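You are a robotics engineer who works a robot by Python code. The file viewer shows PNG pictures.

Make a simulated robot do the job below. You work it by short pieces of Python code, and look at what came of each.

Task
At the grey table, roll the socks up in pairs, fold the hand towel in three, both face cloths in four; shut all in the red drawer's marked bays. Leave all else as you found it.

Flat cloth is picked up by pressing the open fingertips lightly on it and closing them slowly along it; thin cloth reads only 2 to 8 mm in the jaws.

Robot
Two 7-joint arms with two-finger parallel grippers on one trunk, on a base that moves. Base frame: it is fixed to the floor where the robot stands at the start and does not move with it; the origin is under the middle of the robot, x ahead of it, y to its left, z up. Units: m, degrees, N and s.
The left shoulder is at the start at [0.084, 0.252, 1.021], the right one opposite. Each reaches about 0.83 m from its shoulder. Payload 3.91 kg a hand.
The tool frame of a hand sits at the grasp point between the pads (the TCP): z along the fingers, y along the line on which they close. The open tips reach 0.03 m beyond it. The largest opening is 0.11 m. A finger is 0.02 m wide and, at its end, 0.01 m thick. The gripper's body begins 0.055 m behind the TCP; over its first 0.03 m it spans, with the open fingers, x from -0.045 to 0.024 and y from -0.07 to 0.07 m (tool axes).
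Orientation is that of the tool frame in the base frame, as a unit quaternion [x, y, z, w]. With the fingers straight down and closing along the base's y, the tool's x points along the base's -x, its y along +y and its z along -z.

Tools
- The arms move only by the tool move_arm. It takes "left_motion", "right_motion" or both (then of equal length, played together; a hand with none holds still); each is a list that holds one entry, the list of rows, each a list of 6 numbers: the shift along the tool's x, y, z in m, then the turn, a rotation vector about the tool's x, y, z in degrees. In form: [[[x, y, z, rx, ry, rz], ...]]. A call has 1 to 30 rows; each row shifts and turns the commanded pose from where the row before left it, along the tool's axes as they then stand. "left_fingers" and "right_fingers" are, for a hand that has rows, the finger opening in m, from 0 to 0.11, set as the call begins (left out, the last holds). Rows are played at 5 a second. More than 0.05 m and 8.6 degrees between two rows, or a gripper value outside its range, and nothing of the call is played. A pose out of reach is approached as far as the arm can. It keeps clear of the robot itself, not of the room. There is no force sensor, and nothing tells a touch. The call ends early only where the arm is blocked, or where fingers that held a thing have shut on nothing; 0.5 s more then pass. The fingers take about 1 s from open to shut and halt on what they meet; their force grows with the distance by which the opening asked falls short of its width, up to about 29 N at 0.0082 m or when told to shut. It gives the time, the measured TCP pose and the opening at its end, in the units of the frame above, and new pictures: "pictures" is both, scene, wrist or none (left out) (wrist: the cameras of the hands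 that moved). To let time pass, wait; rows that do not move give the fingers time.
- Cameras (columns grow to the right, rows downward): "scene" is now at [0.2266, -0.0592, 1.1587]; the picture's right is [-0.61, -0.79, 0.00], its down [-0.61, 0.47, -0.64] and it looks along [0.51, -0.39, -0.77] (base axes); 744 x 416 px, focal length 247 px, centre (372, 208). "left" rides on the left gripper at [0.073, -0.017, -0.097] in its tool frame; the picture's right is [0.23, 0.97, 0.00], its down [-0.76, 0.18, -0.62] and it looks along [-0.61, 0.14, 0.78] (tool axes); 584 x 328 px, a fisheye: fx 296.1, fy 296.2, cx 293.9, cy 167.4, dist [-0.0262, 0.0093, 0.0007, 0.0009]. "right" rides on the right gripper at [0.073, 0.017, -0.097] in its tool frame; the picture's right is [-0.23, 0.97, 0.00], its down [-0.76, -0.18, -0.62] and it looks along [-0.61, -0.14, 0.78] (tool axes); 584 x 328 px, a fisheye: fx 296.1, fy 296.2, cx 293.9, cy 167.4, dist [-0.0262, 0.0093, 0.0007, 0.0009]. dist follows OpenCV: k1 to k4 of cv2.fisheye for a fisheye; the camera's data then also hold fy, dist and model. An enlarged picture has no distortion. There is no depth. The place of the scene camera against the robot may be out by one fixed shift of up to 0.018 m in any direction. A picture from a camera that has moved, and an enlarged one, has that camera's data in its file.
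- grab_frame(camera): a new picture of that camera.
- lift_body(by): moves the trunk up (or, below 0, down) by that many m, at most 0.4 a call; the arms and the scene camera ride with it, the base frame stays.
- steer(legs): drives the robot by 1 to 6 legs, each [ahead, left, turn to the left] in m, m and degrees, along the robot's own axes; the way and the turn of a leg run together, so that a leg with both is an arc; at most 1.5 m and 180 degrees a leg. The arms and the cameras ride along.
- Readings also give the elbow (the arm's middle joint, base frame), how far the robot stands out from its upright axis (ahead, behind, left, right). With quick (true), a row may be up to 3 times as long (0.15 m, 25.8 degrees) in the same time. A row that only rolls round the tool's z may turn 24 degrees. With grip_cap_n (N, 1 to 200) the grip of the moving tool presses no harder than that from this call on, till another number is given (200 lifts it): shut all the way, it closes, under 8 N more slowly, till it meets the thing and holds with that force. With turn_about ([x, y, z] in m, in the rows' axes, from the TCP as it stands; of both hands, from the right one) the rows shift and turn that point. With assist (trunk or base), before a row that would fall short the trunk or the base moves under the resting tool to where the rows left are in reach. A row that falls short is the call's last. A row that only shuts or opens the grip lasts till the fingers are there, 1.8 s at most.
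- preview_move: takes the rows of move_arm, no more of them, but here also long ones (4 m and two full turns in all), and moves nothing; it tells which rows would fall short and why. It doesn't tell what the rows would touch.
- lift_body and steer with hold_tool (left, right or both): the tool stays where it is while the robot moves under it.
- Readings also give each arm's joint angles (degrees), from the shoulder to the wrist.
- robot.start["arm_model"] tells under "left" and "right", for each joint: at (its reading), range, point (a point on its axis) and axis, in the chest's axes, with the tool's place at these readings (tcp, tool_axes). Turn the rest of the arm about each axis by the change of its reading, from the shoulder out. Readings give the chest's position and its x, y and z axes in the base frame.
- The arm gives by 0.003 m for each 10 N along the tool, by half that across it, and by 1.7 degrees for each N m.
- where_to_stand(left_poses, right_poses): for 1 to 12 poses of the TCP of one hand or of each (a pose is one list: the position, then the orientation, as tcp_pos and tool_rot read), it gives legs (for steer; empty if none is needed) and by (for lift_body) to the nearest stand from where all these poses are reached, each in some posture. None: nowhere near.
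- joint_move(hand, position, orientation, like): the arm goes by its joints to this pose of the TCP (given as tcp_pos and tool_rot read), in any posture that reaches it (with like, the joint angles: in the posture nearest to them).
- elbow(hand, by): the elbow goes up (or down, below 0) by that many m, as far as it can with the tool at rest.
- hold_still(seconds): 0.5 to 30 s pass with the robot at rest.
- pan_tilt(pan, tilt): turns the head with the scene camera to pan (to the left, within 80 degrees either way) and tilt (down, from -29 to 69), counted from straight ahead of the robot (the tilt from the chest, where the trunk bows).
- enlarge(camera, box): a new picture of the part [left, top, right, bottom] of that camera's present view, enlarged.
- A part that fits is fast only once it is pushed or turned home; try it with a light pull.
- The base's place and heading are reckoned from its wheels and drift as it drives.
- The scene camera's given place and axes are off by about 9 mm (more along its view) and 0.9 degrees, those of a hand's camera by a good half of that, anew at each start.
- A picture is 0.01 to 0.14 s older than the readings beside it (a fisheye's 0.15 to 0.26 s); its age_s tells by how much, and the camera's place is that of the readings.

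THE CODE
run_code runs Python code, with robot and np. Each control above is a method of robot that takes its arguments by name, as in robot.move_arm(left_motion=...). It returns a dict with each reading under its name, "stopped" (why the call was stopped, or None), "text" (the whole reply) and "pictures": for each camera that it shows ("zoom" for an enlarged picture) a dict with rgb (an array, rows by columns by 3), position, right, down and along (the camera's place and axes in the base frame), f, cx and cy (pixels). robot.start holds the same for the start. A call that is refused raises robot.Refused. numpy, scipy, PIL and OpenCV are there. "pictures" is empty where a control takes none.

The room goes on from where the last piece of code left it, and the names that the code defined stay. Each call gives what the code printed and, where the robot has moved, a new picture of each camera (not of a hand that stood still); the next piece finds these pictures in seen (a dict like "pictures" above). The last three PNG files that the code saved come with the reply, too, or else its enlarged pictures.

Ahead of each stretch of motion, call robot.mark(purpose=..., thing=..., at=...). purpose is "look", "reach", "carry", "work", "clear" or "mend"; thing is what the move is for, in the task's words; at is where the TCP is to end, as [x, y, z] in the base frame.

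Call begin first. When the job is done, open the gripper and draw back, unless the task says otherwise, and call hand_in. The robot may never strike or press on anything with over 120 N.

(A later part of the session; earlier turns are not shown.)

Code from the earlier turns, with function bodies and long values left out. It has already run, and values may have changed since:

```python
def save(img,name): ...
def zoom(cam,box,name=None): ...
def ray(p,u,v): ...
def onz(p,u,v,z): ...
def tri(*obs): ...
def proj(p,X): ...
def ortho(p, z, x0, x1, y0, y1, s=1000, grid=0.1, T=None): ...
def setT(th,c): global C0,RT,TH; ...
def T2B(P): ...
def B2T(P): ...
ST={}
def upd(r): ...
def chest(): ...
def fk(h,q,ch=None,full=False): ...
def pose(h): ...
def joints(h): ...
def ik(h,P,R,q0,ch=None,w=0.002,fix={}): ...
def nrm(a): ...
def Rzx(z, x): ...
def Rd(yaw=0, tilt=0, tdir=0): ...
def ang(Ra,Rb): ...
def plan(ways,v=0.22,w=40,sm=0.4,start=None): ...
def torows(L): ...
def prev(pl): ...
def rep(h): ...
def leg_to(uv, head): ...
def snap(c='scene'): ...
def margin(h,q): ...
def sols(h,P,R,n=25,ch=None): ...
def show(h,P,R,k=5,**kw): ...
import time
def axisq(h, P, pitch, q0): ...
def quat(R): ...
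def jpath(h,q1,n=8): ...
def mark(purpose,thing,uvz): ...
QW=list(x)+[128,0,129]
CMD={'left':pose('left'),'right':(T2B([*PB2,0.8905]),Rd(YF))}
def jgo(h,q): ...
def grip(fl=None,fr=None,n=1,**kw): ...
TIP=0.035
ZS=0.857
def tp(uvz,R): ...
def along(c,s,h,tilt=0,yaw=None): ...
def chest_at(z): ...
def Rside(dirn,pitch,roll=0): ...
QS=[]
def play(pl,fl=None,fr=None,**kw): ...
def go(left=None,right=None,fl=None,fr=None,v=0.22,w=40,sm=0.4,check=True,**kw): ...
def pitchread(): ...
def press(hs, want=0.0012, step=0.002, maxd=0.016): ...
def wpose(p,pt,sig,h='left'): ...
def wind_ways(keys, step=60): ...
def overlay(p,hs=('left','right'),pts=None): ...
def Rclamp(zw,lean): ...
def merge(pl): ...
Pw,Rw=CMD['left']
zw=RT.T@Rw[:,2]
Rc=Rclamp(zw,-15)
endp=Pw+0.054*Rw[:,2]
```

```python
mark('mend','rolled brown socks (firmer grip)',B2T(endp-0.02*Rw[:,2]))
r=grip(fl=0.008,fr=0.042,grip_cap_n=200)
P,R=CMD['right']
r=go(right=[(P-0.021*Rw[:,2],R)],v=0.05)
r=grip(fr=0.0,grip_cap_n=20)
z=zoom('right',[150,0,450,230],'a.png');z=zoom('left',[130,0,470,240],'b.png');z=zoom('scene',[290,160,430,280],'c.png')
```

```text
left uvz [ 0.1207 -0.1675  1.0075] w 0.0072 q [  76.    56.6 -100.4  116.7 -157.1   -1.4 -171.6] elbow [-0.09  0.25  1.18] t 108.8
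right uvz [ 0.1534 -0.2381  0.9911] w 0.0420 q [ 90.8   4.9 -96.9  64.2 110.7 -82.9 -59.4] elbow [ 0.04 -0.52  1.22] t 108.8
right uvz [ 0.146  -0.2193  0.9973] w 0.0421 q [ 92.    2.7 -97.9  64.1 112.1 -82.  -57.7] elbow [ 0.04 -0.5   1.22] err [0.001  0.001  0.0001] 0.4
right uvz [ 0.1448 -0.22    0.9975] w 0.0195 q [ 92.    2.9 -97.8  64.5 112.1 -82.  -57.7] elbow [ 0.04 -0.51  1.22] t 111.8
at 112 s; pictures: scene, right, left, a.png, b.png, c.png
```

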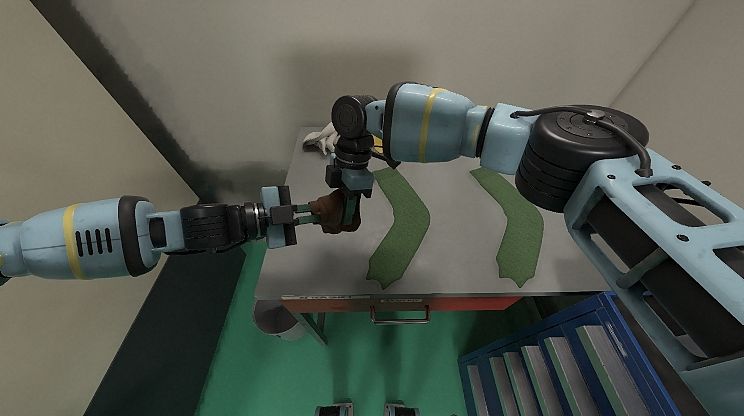

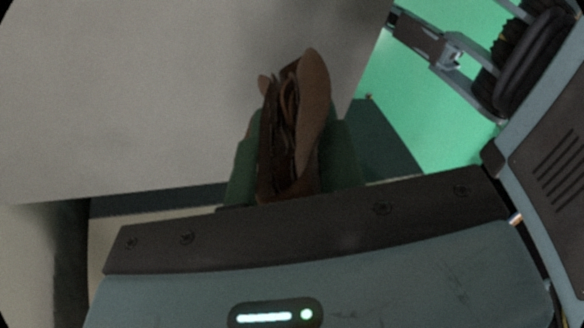

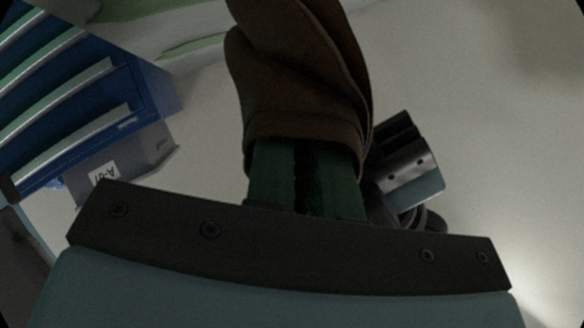

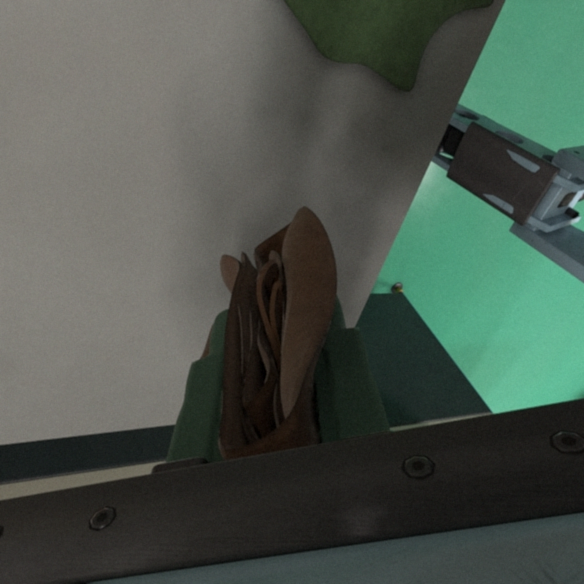

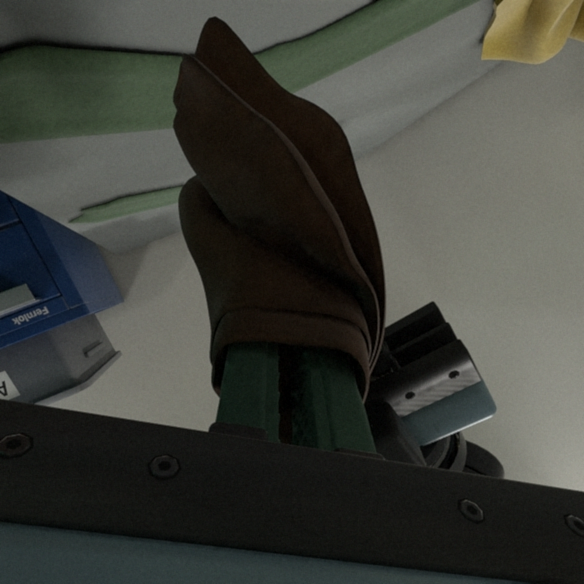

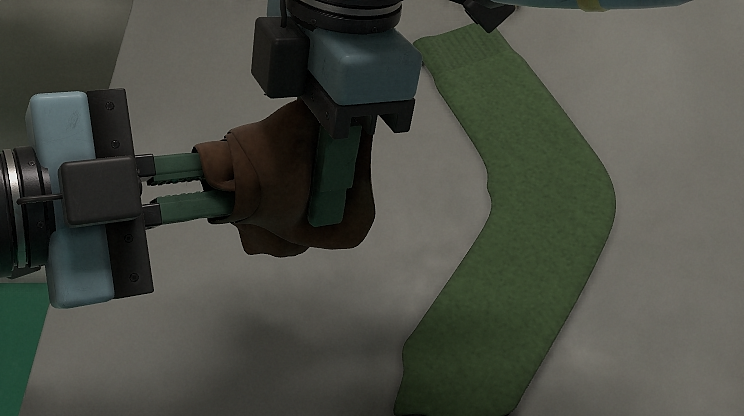

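```python
mark('clear','rolled brown socks (fingers out)',B2T(Pw-0.11*Rw[:,2]))
r=go(left=[(Pw-0.045*Rw[:,2],Rw)],v=0.03)
print(rep('right'))
z=zoom('right',[150,0,450,230],'a.png');z=zoom('left',[130,0,470,240],'b.png');z=zoom('scene',[280,160,420,280],'c.png')
```

```text
left uvz [ 0.1132 -0.1503  1.0138] w 0.0068 q [  78.3   60.  -102.7  118.8 -157.2   -2.9 -171.3] elbow [-0.1   0.26  1.19] err [-0.0003  0.0003 -0.0001] 0.4
right uvz [ 0.1456 -0.219   0.9971] w 0.0179 q [ 92.    2.5 -97.9  64.  112.  -82.1 -57.3] elbow [ 0.04 -0.5   1.22]
at 114 s; pictures: scene, left, a.png, b.png, c.png
```

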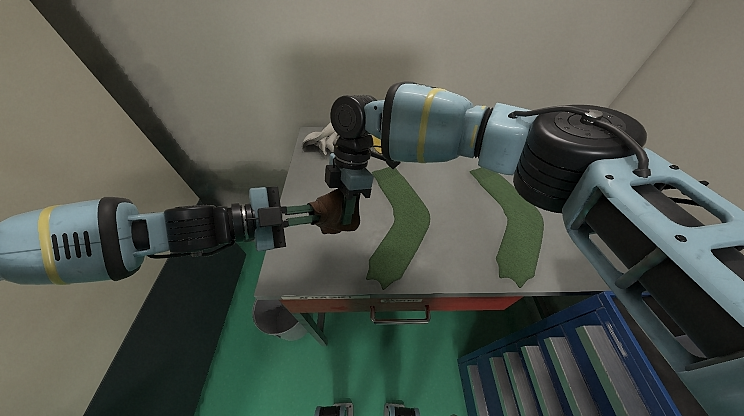

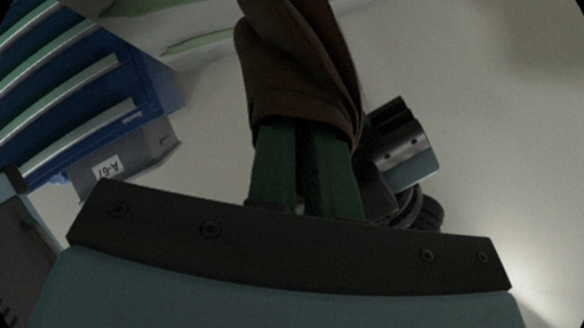

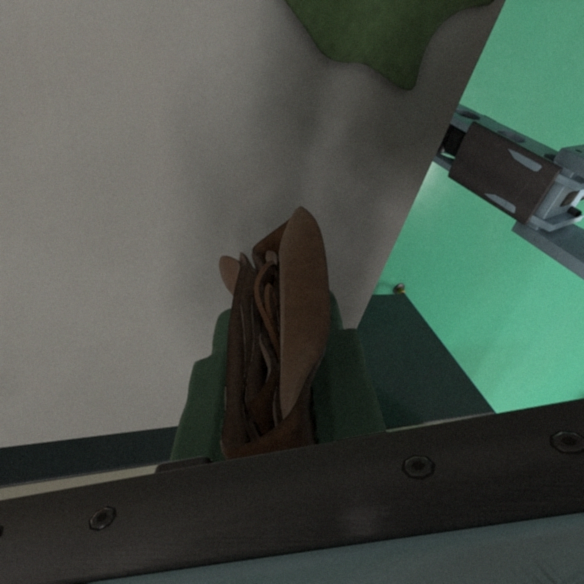

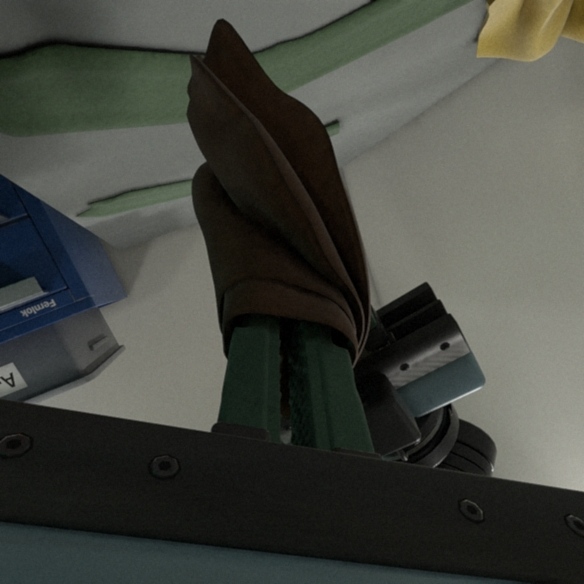

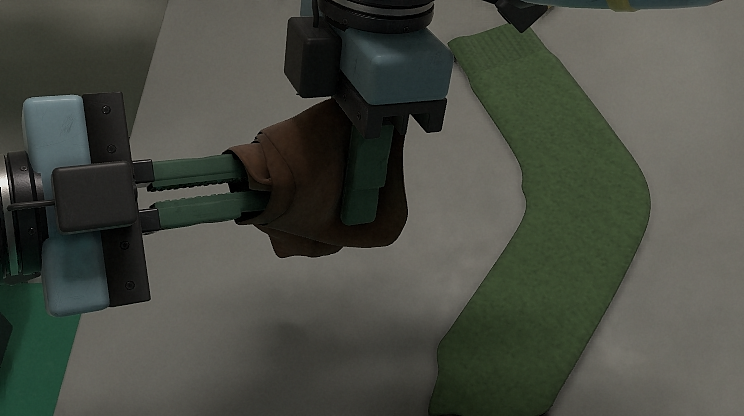

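```python
r=go(left=[(Pw-0.075*Rw[:,2],Rw),(Pw-0.125*Rw[:,2],Rw)],fl=0.0105,v=[0.035,0.06])
print(rep('right'))
z=zoom('left',[130,0,470,240],'b.png');z=zoom('scene',[270,160,410,280],'c.png')
```

```text
left uvz [ 0.0832 -0.0803  1.0386] w 0.0108 q [  95.9   72.7 -120.7  124.  -163.7  -12.7 -164.1] elbow [-0.16  0.3   1.24] err [-0.0008  0.0001 -0.0001] 0.1
right uvz [ 0.1455 -0.219   0.997 ] w 0.0175 q [ 92.    2.5 -97.9  64.  112.  -82.1 -57.3] elbow [ 0.04 -0.5   1.22]
at 116 s; pictures: scene, left, b.png, c.png
```

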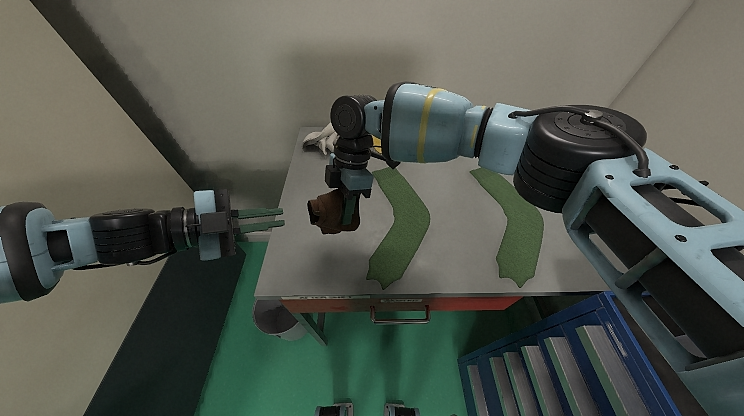

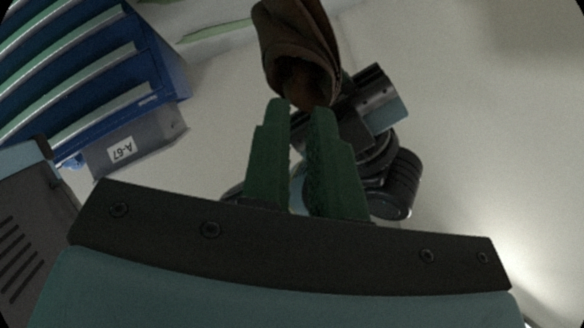

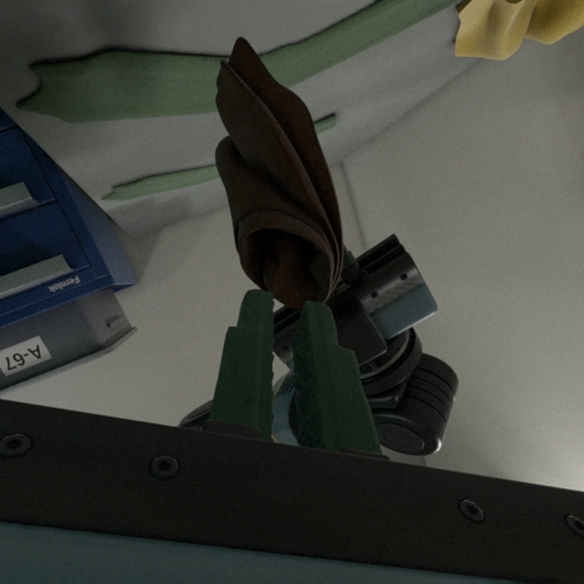

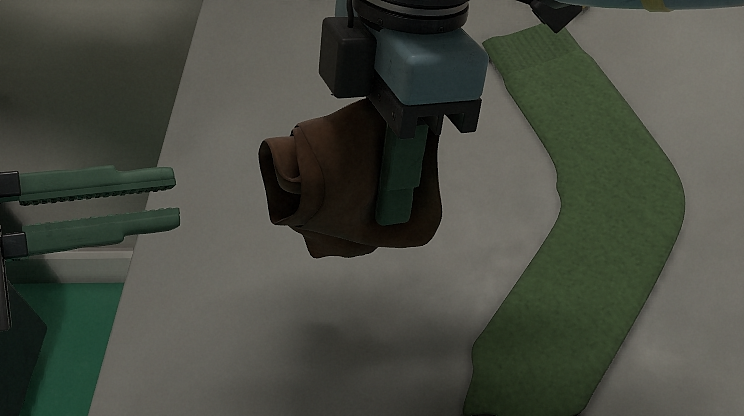

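```python
mark('clear','rolled brown socks',[0.2,0.04,1.16])
r=jgo('left',QW)
def axdir(a,p=0): a,p=np.radians([a,p]);return np.array([np.cos(a)*np.cos(p),np.sin(a)*np.cos(p),-np.sin(p)])
Rs=Rclamp(axdir(-70,-5),62)
ways=[(T2B([0.085,-0.175,0.975]),Rclamp(axdir(-69,5),35)),(T2B([0.055,-0.145,0.935]),Rs),(T2B([0.07,-0.138,0.908]),Rs),(T2B([0.09,-0.13,0.900]),Rs)]
pl=plan({'right':ways},v=[0.12,0.1,0.06,0.05],start=CMD);print(len(pl['right']),prev(pl)['text'])
```

```text
left uvz [0.2012 0.039  1.162 ] w 0.0108 q [ 74.5  81.5 -78.1 117.9 130.8  -0.1 126.2] elbow [-0.21  0.31  1.23] t 124.2 dq [-0.2 -0.   0.2 -0.1  2.8 -0.1 -2.8]
19 every row is in reach
at 124 s; pictures: scene, left
```

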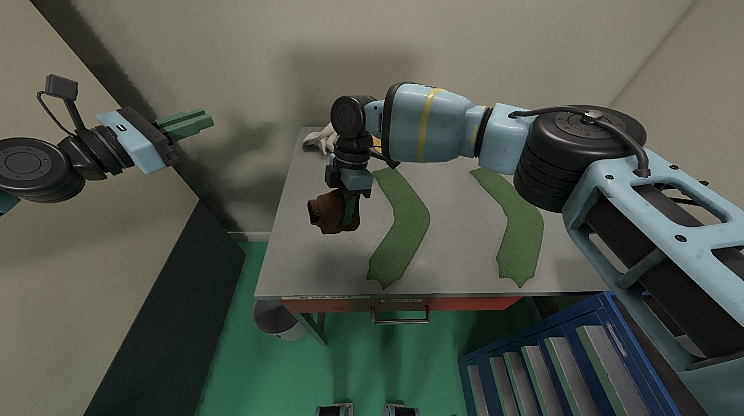

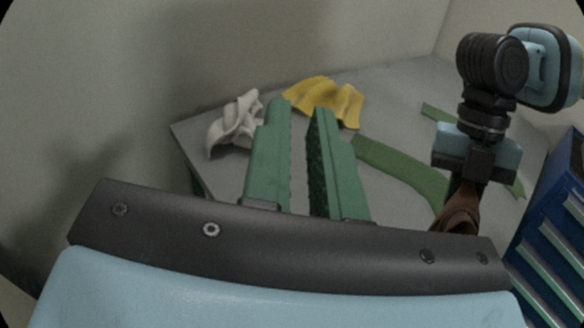

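```python
mark('carry','rolled brown socks',[0.09,-0.13,0.90])
r=play(pl)
z=zoom('scene',[270,200,390,310],'a.png');z=zoom('right',[130,0,470,240],'b.png')
```

```text
right uvz [ 0.0909 -0.129   0.8997] w 0.0172 q [  76.2   -8.3 -120.7   93.     2.8  -82.3   17.9] elbow [ 0.01 -0.44  1.13] err [ 0.0009  0.001  -0.0003] 0.3
at 129 s; pictures: scene, right, a.png, b.png
```

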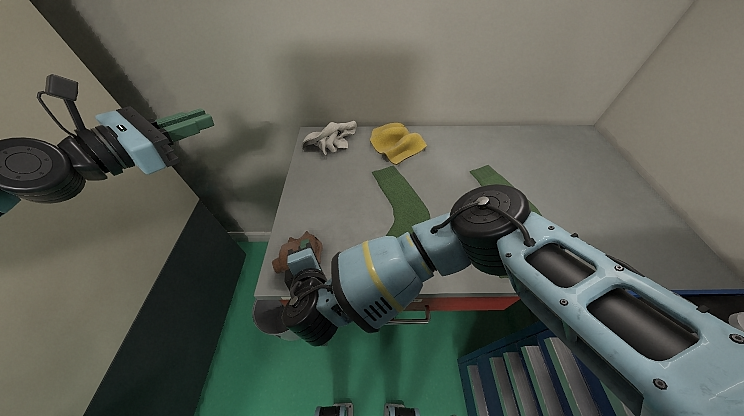

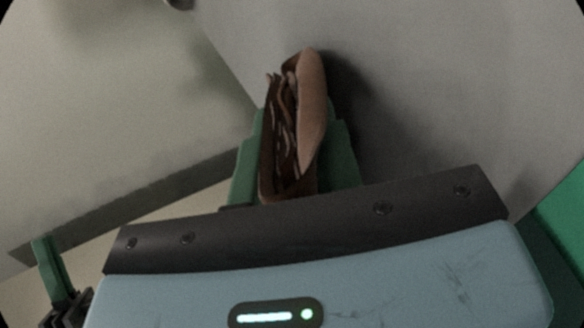

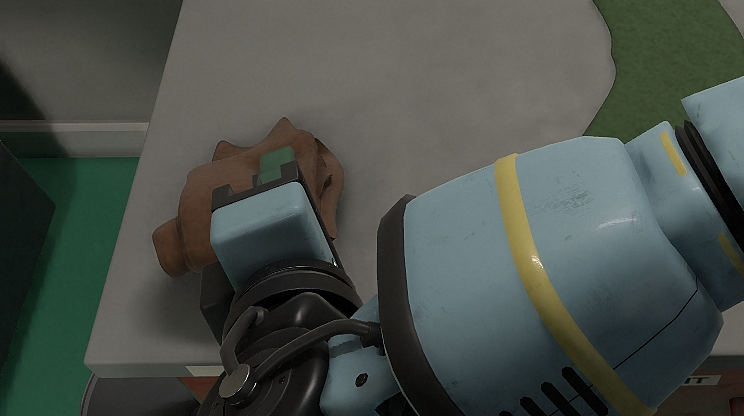

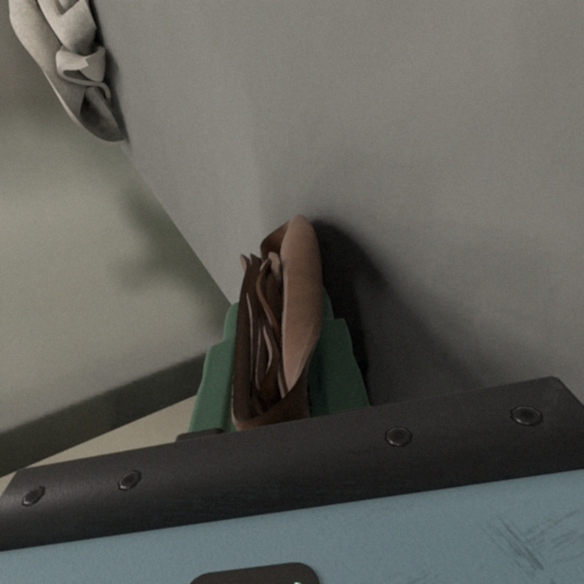

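```python
mark('clear','rolled brown socks',[0.04,-0.24,0.98])
P,R=CMD['right']
r=go(right=[(P+[0,0,0.007],R)],fr=0.04,v=0.02,grip_cap_n=200)
P,R=CMD['right']
r=go(right=[(P+0.05*R[:,0]-0.02*R[:,2]-[0,0,0.008],R),(P+0.09*R[:,0]-0.03*R[:,2]+[0,0,0.03],R),(T2B([0.07,-0.33,0.99]),Rd(80,25,10))],v=[0.06,0.12,0.2])
z=zoom('scene',[260,210,360,300],'a.png');z=zoom('left',[380,130,584,328],'b.png')
```

```text
right uvz [ 0.0907 -0.129   0.9064] w 0.0403 q [  76.9   -8.  -120.1   94.1    3.3  -82.9   17.4] elbow [ 0.01 -0.45  1.13] err [ 0.0007  0.001  -0.0006] 0.3
right uvz [ 0.071  -0.3292  0.9902] w 0.0401 q [ 87.4  28.1 -99.  125.9  50.  -84.1  21. ] elbow [ 0.01 -0.65  1.2 ] err [0.001  0.0008 0.0002] 0.3
at 138 s; pictures: scene, right, a.png, b.png
```

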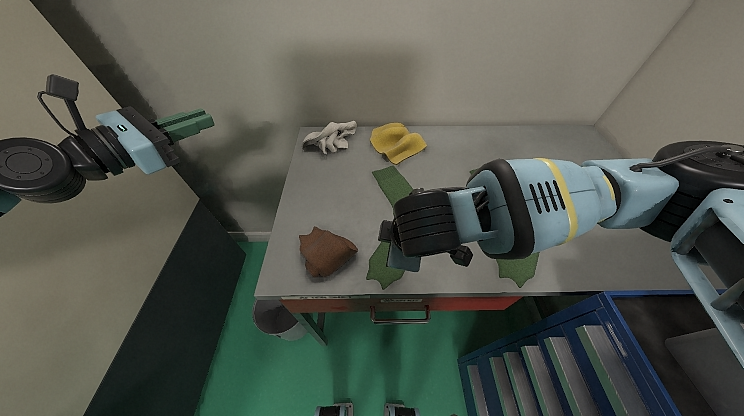

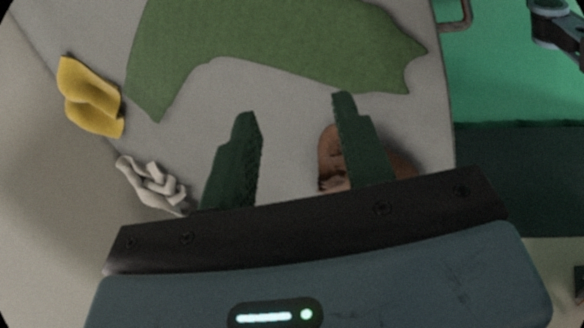

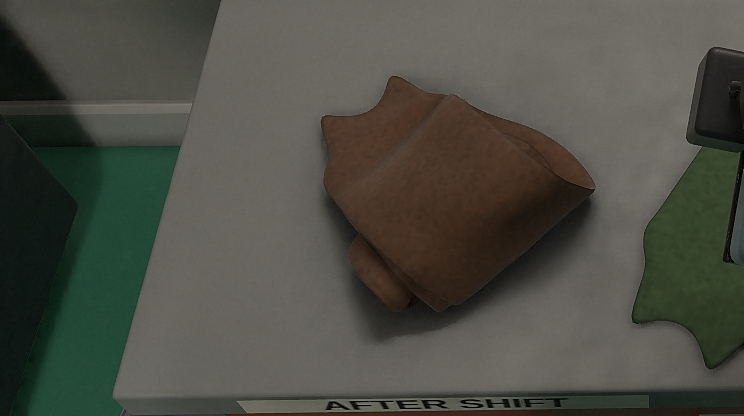

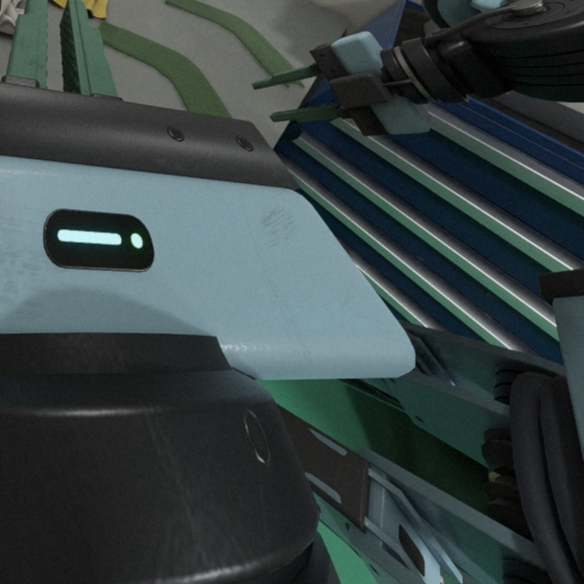

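```python
z=zoom('right',[280,90,440,210],'a.png')
leg=leg_to((-0.295,-0.40),0);print(leg,B2T([*ST['robot x, y, heading'][:2],0]))
mark('reach','green socks',[0.07,-0.47,0.99])
r=upd(robot.steer(legs=[leg]));print(r['stopped'],B2T([*ST['robot x, y, heading'][:2],0]),ST['robot x, y, heading'])
for h in('left','right'):CMD[h]=pose(h);print(rep(h))
S11=r['pictures']['scene']
zs=zoom('scene',[190,115,530,305])
save(ortho(zs,0.858,-0.03,0.5,-0.78,0.02,s=1500,grid=0.05,T=T2B),'b.png')
```

```text
[-0.0023336974779972924, -0.1364266107121604, 0.30000000000000676] [-0.2923 -0.2636  0.    ]
None [-0.2946 -0.4043  0.    ] [0.1851, -0.3925, -17.1]
left uvz [ 0.1959 -0.0957  1.1618] w 0.0108 q [ 75.7  81.5 -79.4 118.  130.8   0.1 126.2] elbow [-0.21  0.18  1.23]
right uvz [ 0.0684 -0.464   0.99  ] w 0.0401 q [ 87.4  28.1 -99.1 125.8  49.9 -84.1  21. ] elbow [ 0.01 -0.78  1.2 ]
at 140 s; pictures: scene, right, left, a.png, b.png
```

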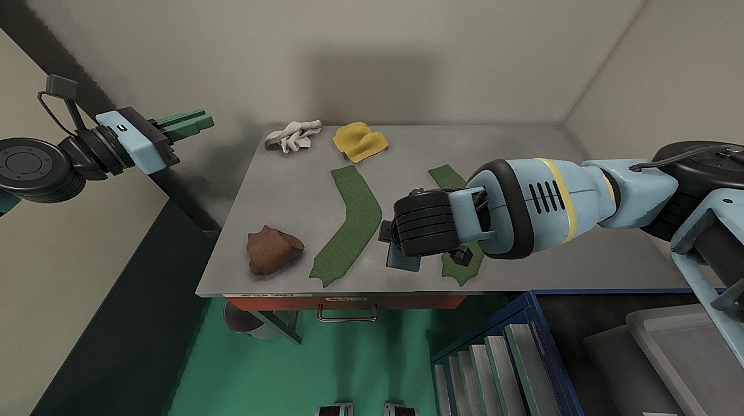

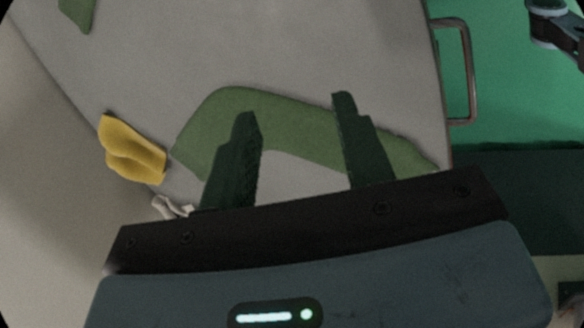

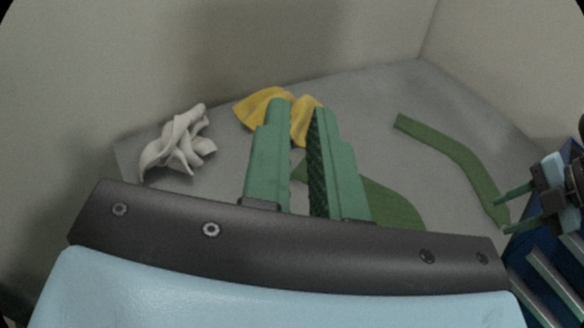

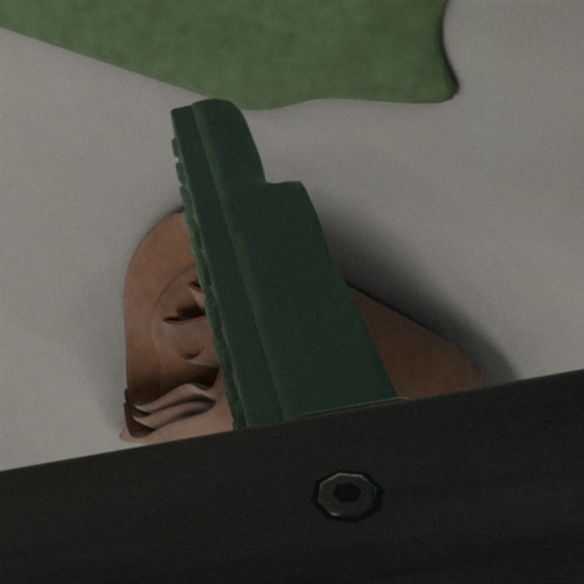

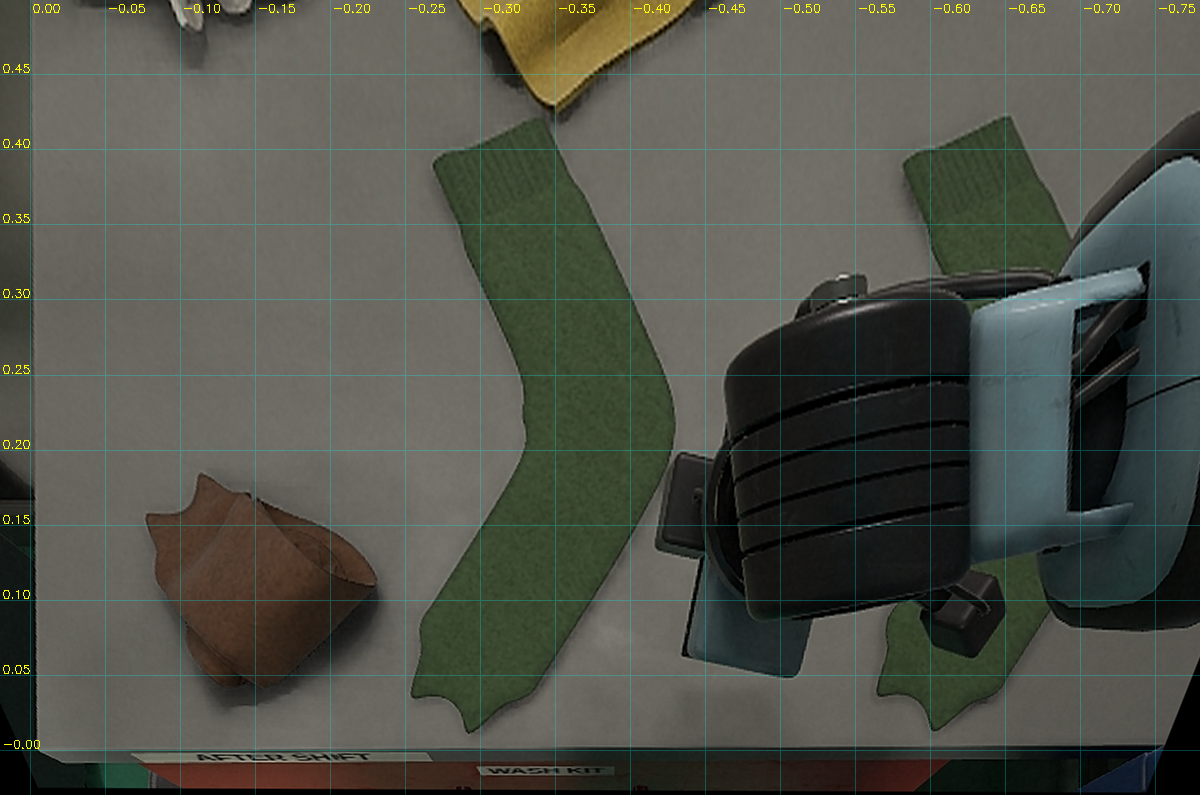

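```python
PG2=np.array([0.085,-0.625])
mark('reach','green sock',[*PG2,0.892])
r=go(right=[along(PG2+[-0.003,0.02],0,0.075,5),along(PG2,0,0.03)],fr=0.052,v=[0.2,0.1])
R12=snap('right')
save(ortho(R12,0.853,-0.03,0.2,-0.74,-0.5,s=2500,grid=0.02,T=T2B),'a.png')
```

```text
right uvz [ 0.0847 -0.6257  0.9221] w 0.0522 q [ 81.7  49.2 -97.  112.7  72.8 -76.7   6.6] elbow [-0.06 -0.89  1.19] err [-0.0003 -0.0007  0.0001] 0.2
at 143 s; pictures: scene, right, a.png
```

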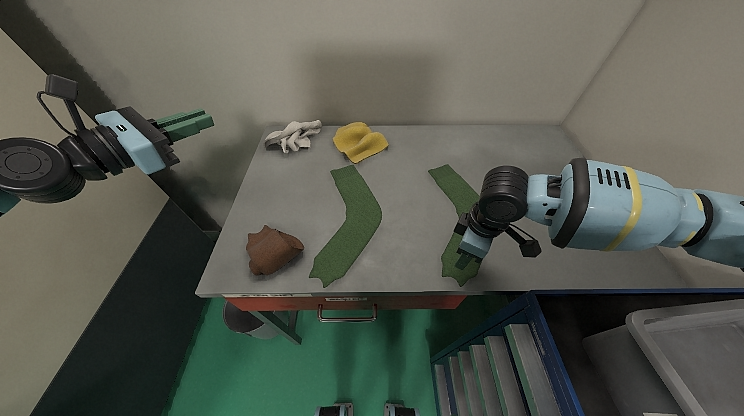

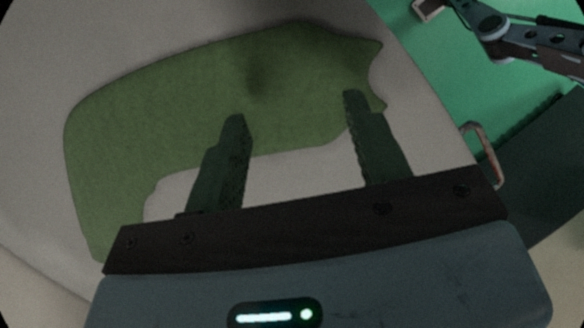

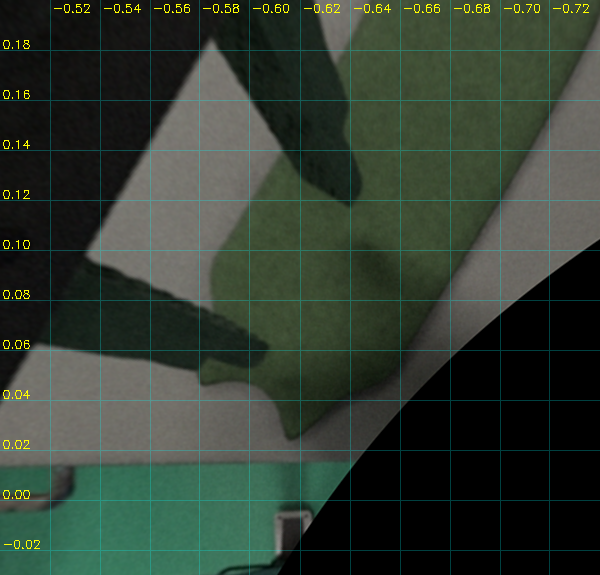

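```python
PG2=np.array([0.086,-0.629])
r=go(right=[along(PG2,0,0.008),along(PG2,0,-0.001)],v=[0.06,0.025])
press('right')
r=grip(fr=0.0,grip_cap_n=7.9)
if ST['right_width']>0.002:
    CG=np.array([0.114,-0.33])
    mark('carry','green sock onto its mate',[*CG,0.895])
    r=go(right=[along(PG2,0.02,0.04),along(PG2,0.17,0.26,30),along([0.10,-0.55],0.20,0.36,40),along([0.114,-0.305],0.24,0.37,40)],v=[0.12,0.2,0.18,0.16],sm=0.6)
    z7s=zoom('scene',[290,60,510,300],'a.png');z7l=zoom('left',[240,0,560,240],'b.png')
```

```text
right uvz [ 0.0858 -0.6298  0.8923] w 0.0522 q [ 78.6  48.5 -98.  109.8  70.  -73.8   5.5] elbow [-0.06 -0.88  1.18] err [-0.0002 -0.0008  0.0013] 0.3
{'right': (np.float64(0.891), np.float64(0.0013))} pitch 7.331
right uvz [ 0.0863 -0.6292  0.8924] w 0.0034 q [ 78.6  48.4 -97.9 109.6  70.2 -73.8   5.2] elbow [-0.06 -0.88  1.18] t 147.6
right uvz [ 0.3004 -0.4161  1.2545] w 0.0037 q [112.9  -2.9 -89.2  58.   62.6 -97.7  -3.5] elbow [ 0.03 -0.61  1.35] err [-0.0007 -0.0001  0.0007] 0.3
at 153 s; pictures: scene, right, a.png, b.png
```

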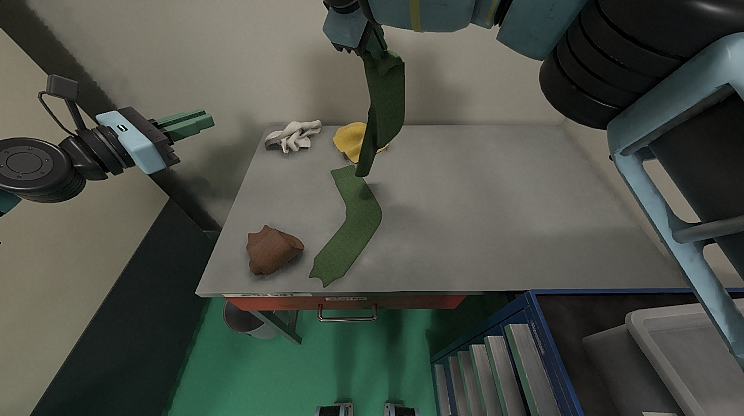

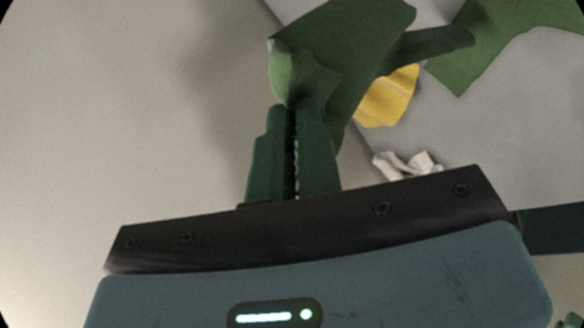

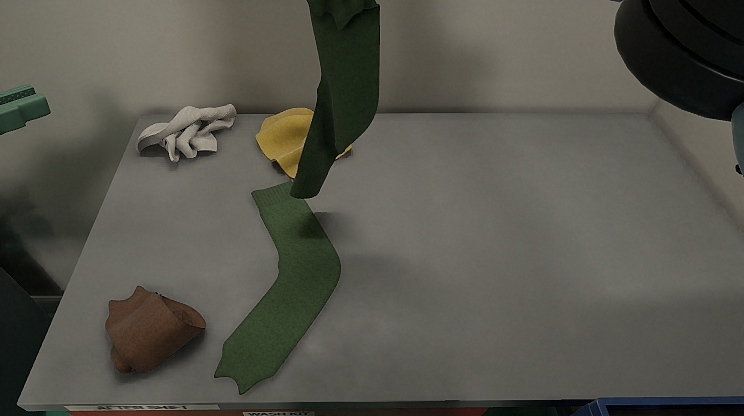

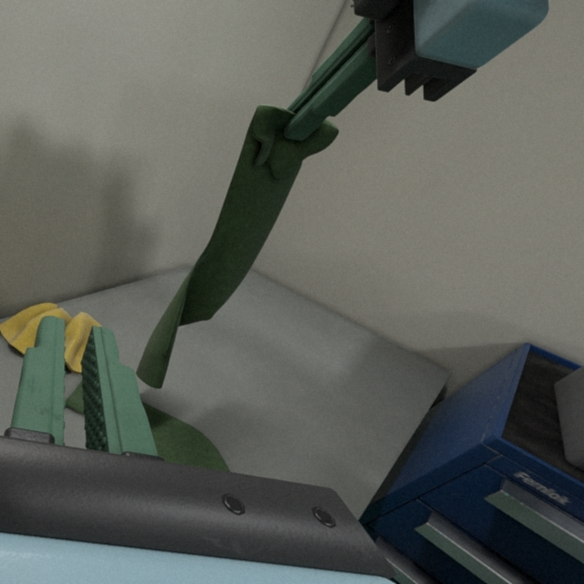

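```python
time.sleep(2.5)
z7s=zoom('scene',[320,100,420,200],'a.png');z7l=zoom('left',[300,90,400,210],'b.png');z7r=zoom('right',[370,0,500,90],'c.png')
```

```text
at 158 s; pictures: a.png, b.png, c.png
```

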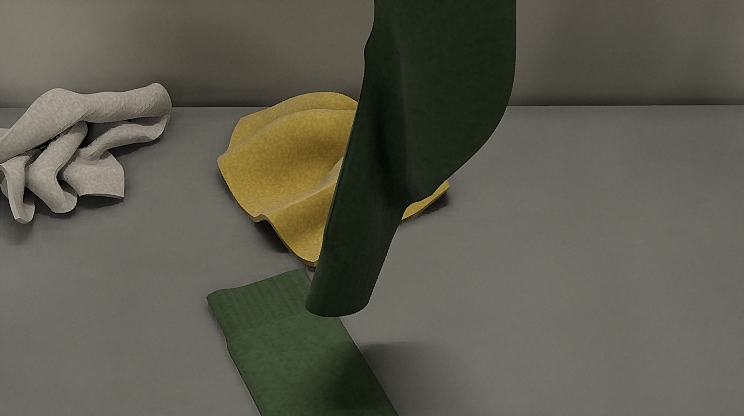

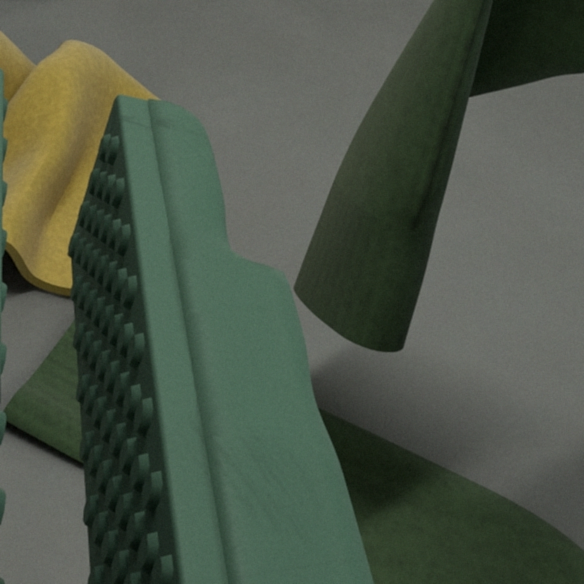

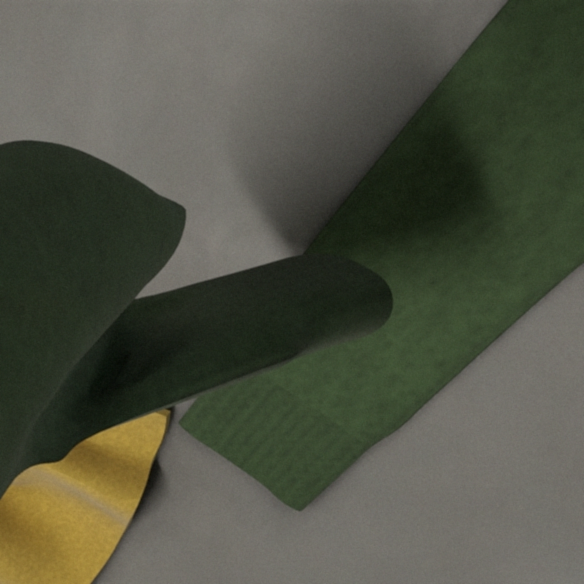

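```python
for o in ([(z7s,332,316),(z7l,392,351)],[(z7l,392,351),(z7r,390,303)],[(z7s,332,316),(z7r,390,303)],[(z7s,308,300),(z7l,294,290)],[(z7s,325,240),(z7l,294,290)],[(z7s,370,303),(z7r,320,256)]):
    x,e=tri(*o);print(B2T(x),e)
P,R=pose('right');print(B2T(P+TIP*R[:,2]))
```

```text
[ 0.2959 -0.372   0.9329] [0.0027, 0.0027]
[ 0.3021 -0.3754  0.9326] [0.0029, 0.0029]
[ 0.3101 -0.3709  0.9149] [0.0007, 0.0007]
[ 0.3275 -0.3567  0.9296] [0.012, 0.012]
[ 0.342  -0.3633  0.9433] [0.0089, 0.0089]
[ 0.3242 -0.3984  0.913 ] [0.0024, 0.0024]
[ 0.3199 -0.4276  1.2278]
at 158 s; pictures: none, as the robot has not moved
```

```python
g=T2B([0.306,-0.372,0.946]);Rg=Rside(-47,20)
q,e,a=ik('left',g-0.055*Rg[:,2],Rg,QS[0],fix={4:148});print(q.round(1),e,a)
mark('reach','green sock (cuff)',B2T(g))
grip(fl=0.075,grip_cap_n=200)
r=jgo('left',q)
z8l=zoom('left',[170,20,420,220],'a.png');z8=zoom('scene',[310,110,430,220],'b.png')
```

```text
[  78.5   35.4 -103.1   88.8  148.    11.6  110.4] 4.189127031847433e-07 5.287628577578409e-05
left uvz [ 0.1958 -0.0962  1.162 ] w 0.0747 q [ 75.4  81.4 -79.2 117.9 130.7   0.1 126.2] elbow [-0.21  0.18  1.23] t 159.2
left uvz [ 0.2707 -0.3336  0.9649] w 0.0747 q [  80.1   35.2 -105.3   89.1  144.3   12.6  115.3] elbow [-0.02  0.02  1.17] t 161.6 dq [ 1.6 -0.2 -2.2  0.3 -3.7  1.   4.9]
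at 162 s; pictures: scene, left, a.png, b.png
```

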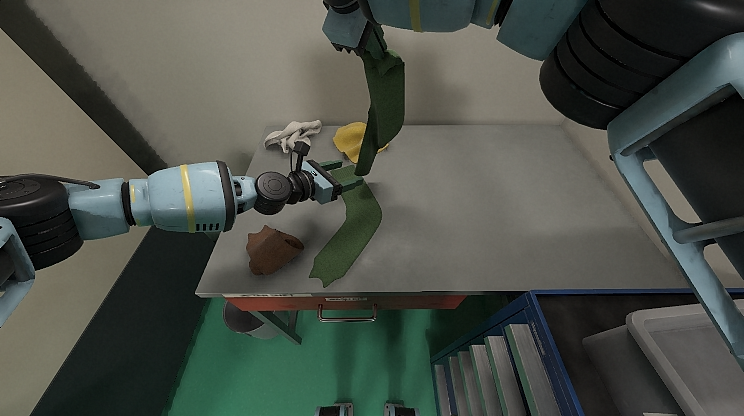

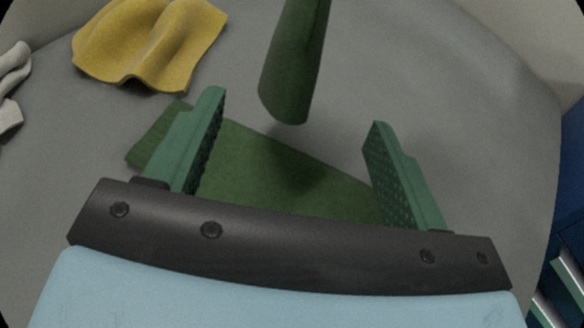

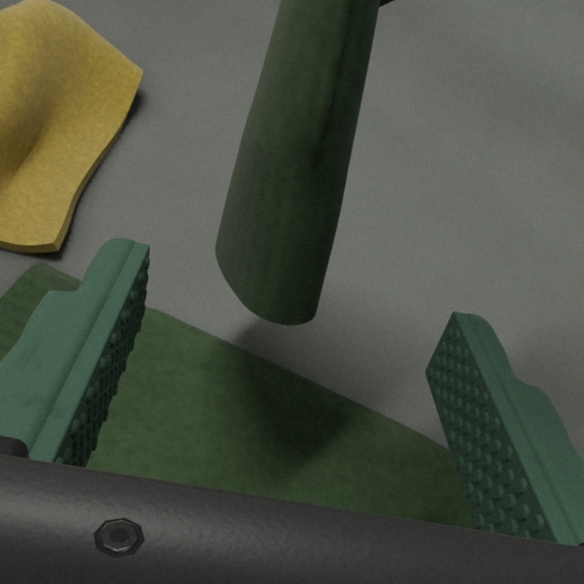

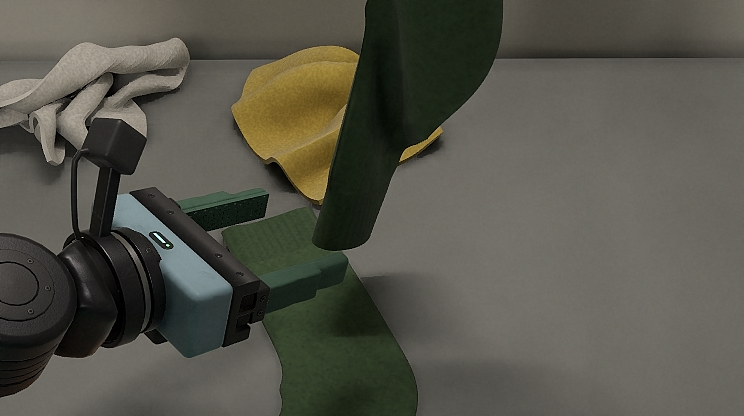

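```python
P,R=pose('left')
x1=R.T@(tri((z8,322,248),(z8l,292,324))[0]-P);x2=R.T@(tri((z7l,375,348),(z8l,292,324))[0]-P);print(x1,x2)
P,R=CMD['left'];d=np.array([(x1[0]+x2[0])/2+0.012,0.0,(x1[2]+x2[2])/2+0.002]);print(d)
assert abs(d[0])<0.015 and 0.03<d[2]<0.07
r=go(left=[(P+R@d,R)],fl=0.055,v=0.08)
r=grip(fl=0.0,grip_cap_n=7.9)
z=zoom('left',[170,20,420,220],'a.png');z=zoom('scene',[310,110,430,220],'b.png')
```

```text
[-0.0119  0.0042  0.0433] [-0.0159  0.004   0.0599]
[-0.0019  0.      0.0536]
left uvz [ 0.3046 -0.3702  0.9447] w 0.0547 q [ 75.4  26.2 -99.8  75.6 141.2   7.9 115.9] elbow [-0.   -0.03  1.14] err [-0.0002 -0.0003 -0.0002] 0.0
left uvz [ 0.3045 -0.3703  0.9448] w 0.0030 q [ 75.4  26.2 -99.8  75.6 141.3   7.9 115.9] elbow [-0.   -0.03  1.14] t 167.7
at 168 s; pictures: scene, left, a.png, b.png
```

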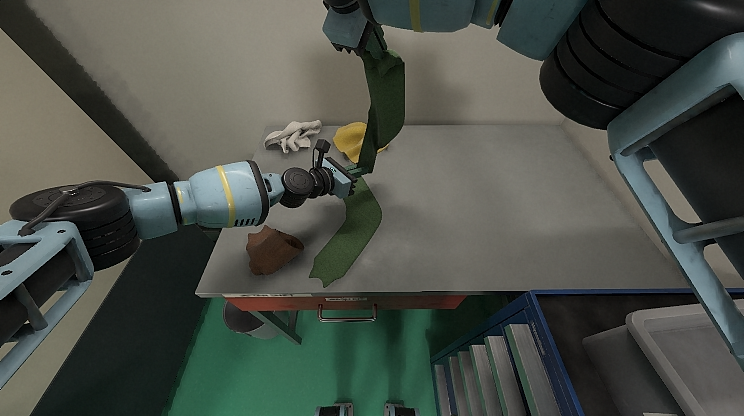

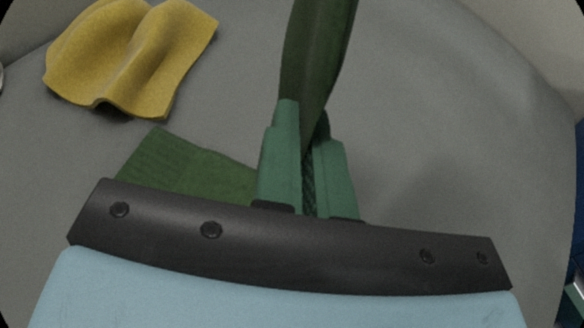

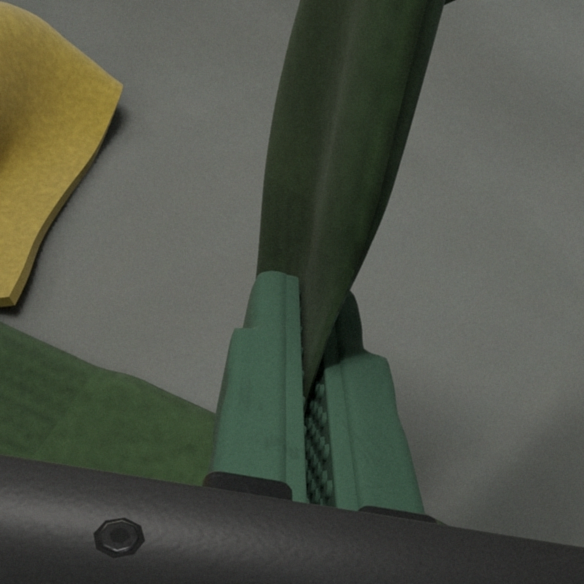

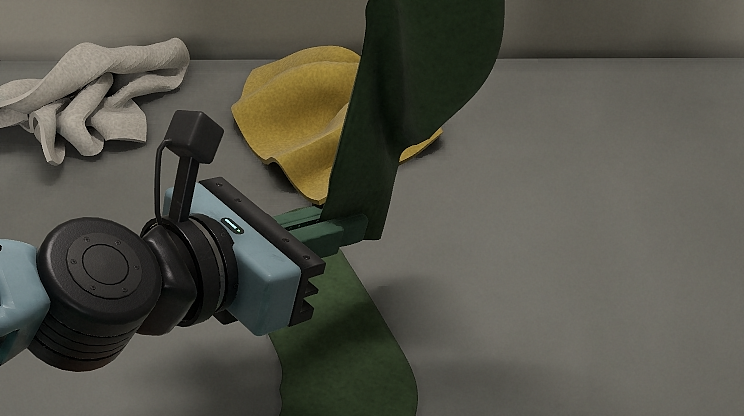

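```python
wl=[tp([0.37,-0.392,0.985],Rside(-48,21,25)),tp([0.392,-0.392,0.985],Rside(-50,22,60)),tp([0.39,-0.39,0.955],Rside(-52,24,60)),tp([0.385,-0.365,0.92],Rside(-53,26,60)),tp([0.38,-0.335,ZS+0.036],Rside(-54,28,60))]
wr=[along([0.195,-0.41],0,0.30,18),along([0.105,-0.397],0,0.125,0),along([0.104,-0.395],0,0.09),along([0.103,-0.368],0,0.045),along([0.101,-0.334],0,0.008)]
pl=plan({'left':wl,'right':wr},v=[0.16,0.16,0.08,0.08,0.08],w=30,sm=0.5,start=CMD)
print([float(round(np.linalg.norm(a[0]+0.01*a[1][:,2]-b[0]-TIP*b[1][:,2]),3)) for a,b in list(zip(pl['left'],pl['right']))[::2]])
t=prev(pl)['text'];print(len(pl['left']),t)
mark('carry','green sock onto its mate',[0.101,-0.334,0.9])
if t.startswith('every'):
    r=play(pl)
    z=zoom('left',[200,20,584,260],'b.png');z=zoom('right',[60,0,470,260],'c.png')
```

```text
[0.29, 0.267, 0.233, 0.225, 0.226, 0.244, 0.268, 0.273, 0.272, 0.271, 0.27, 0.27]
23 every row is in reach
left uvz [ 0.3624 -0.3106  0.9088] w 0.0030 q [ 64.4  18.1 -68.8  45.3 120.2 -29.6  50.1] elbow [-0.01 -0.07  1.09] err [ 0.0005 -0.0006 -0.0006] 0.1
right uvz [ 0.1022 -0.3355  0.8995] w 0.0036 q [ 77.1   0.7 -94.1  78.3  71.1 -82.   20.1] elbow [ 0.02 -0.63  1.14] err [ 0.0012 -0.0015 -0.0005] 0.2
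at 173 s; pictures: scene, right, left, b.png, c.png
```

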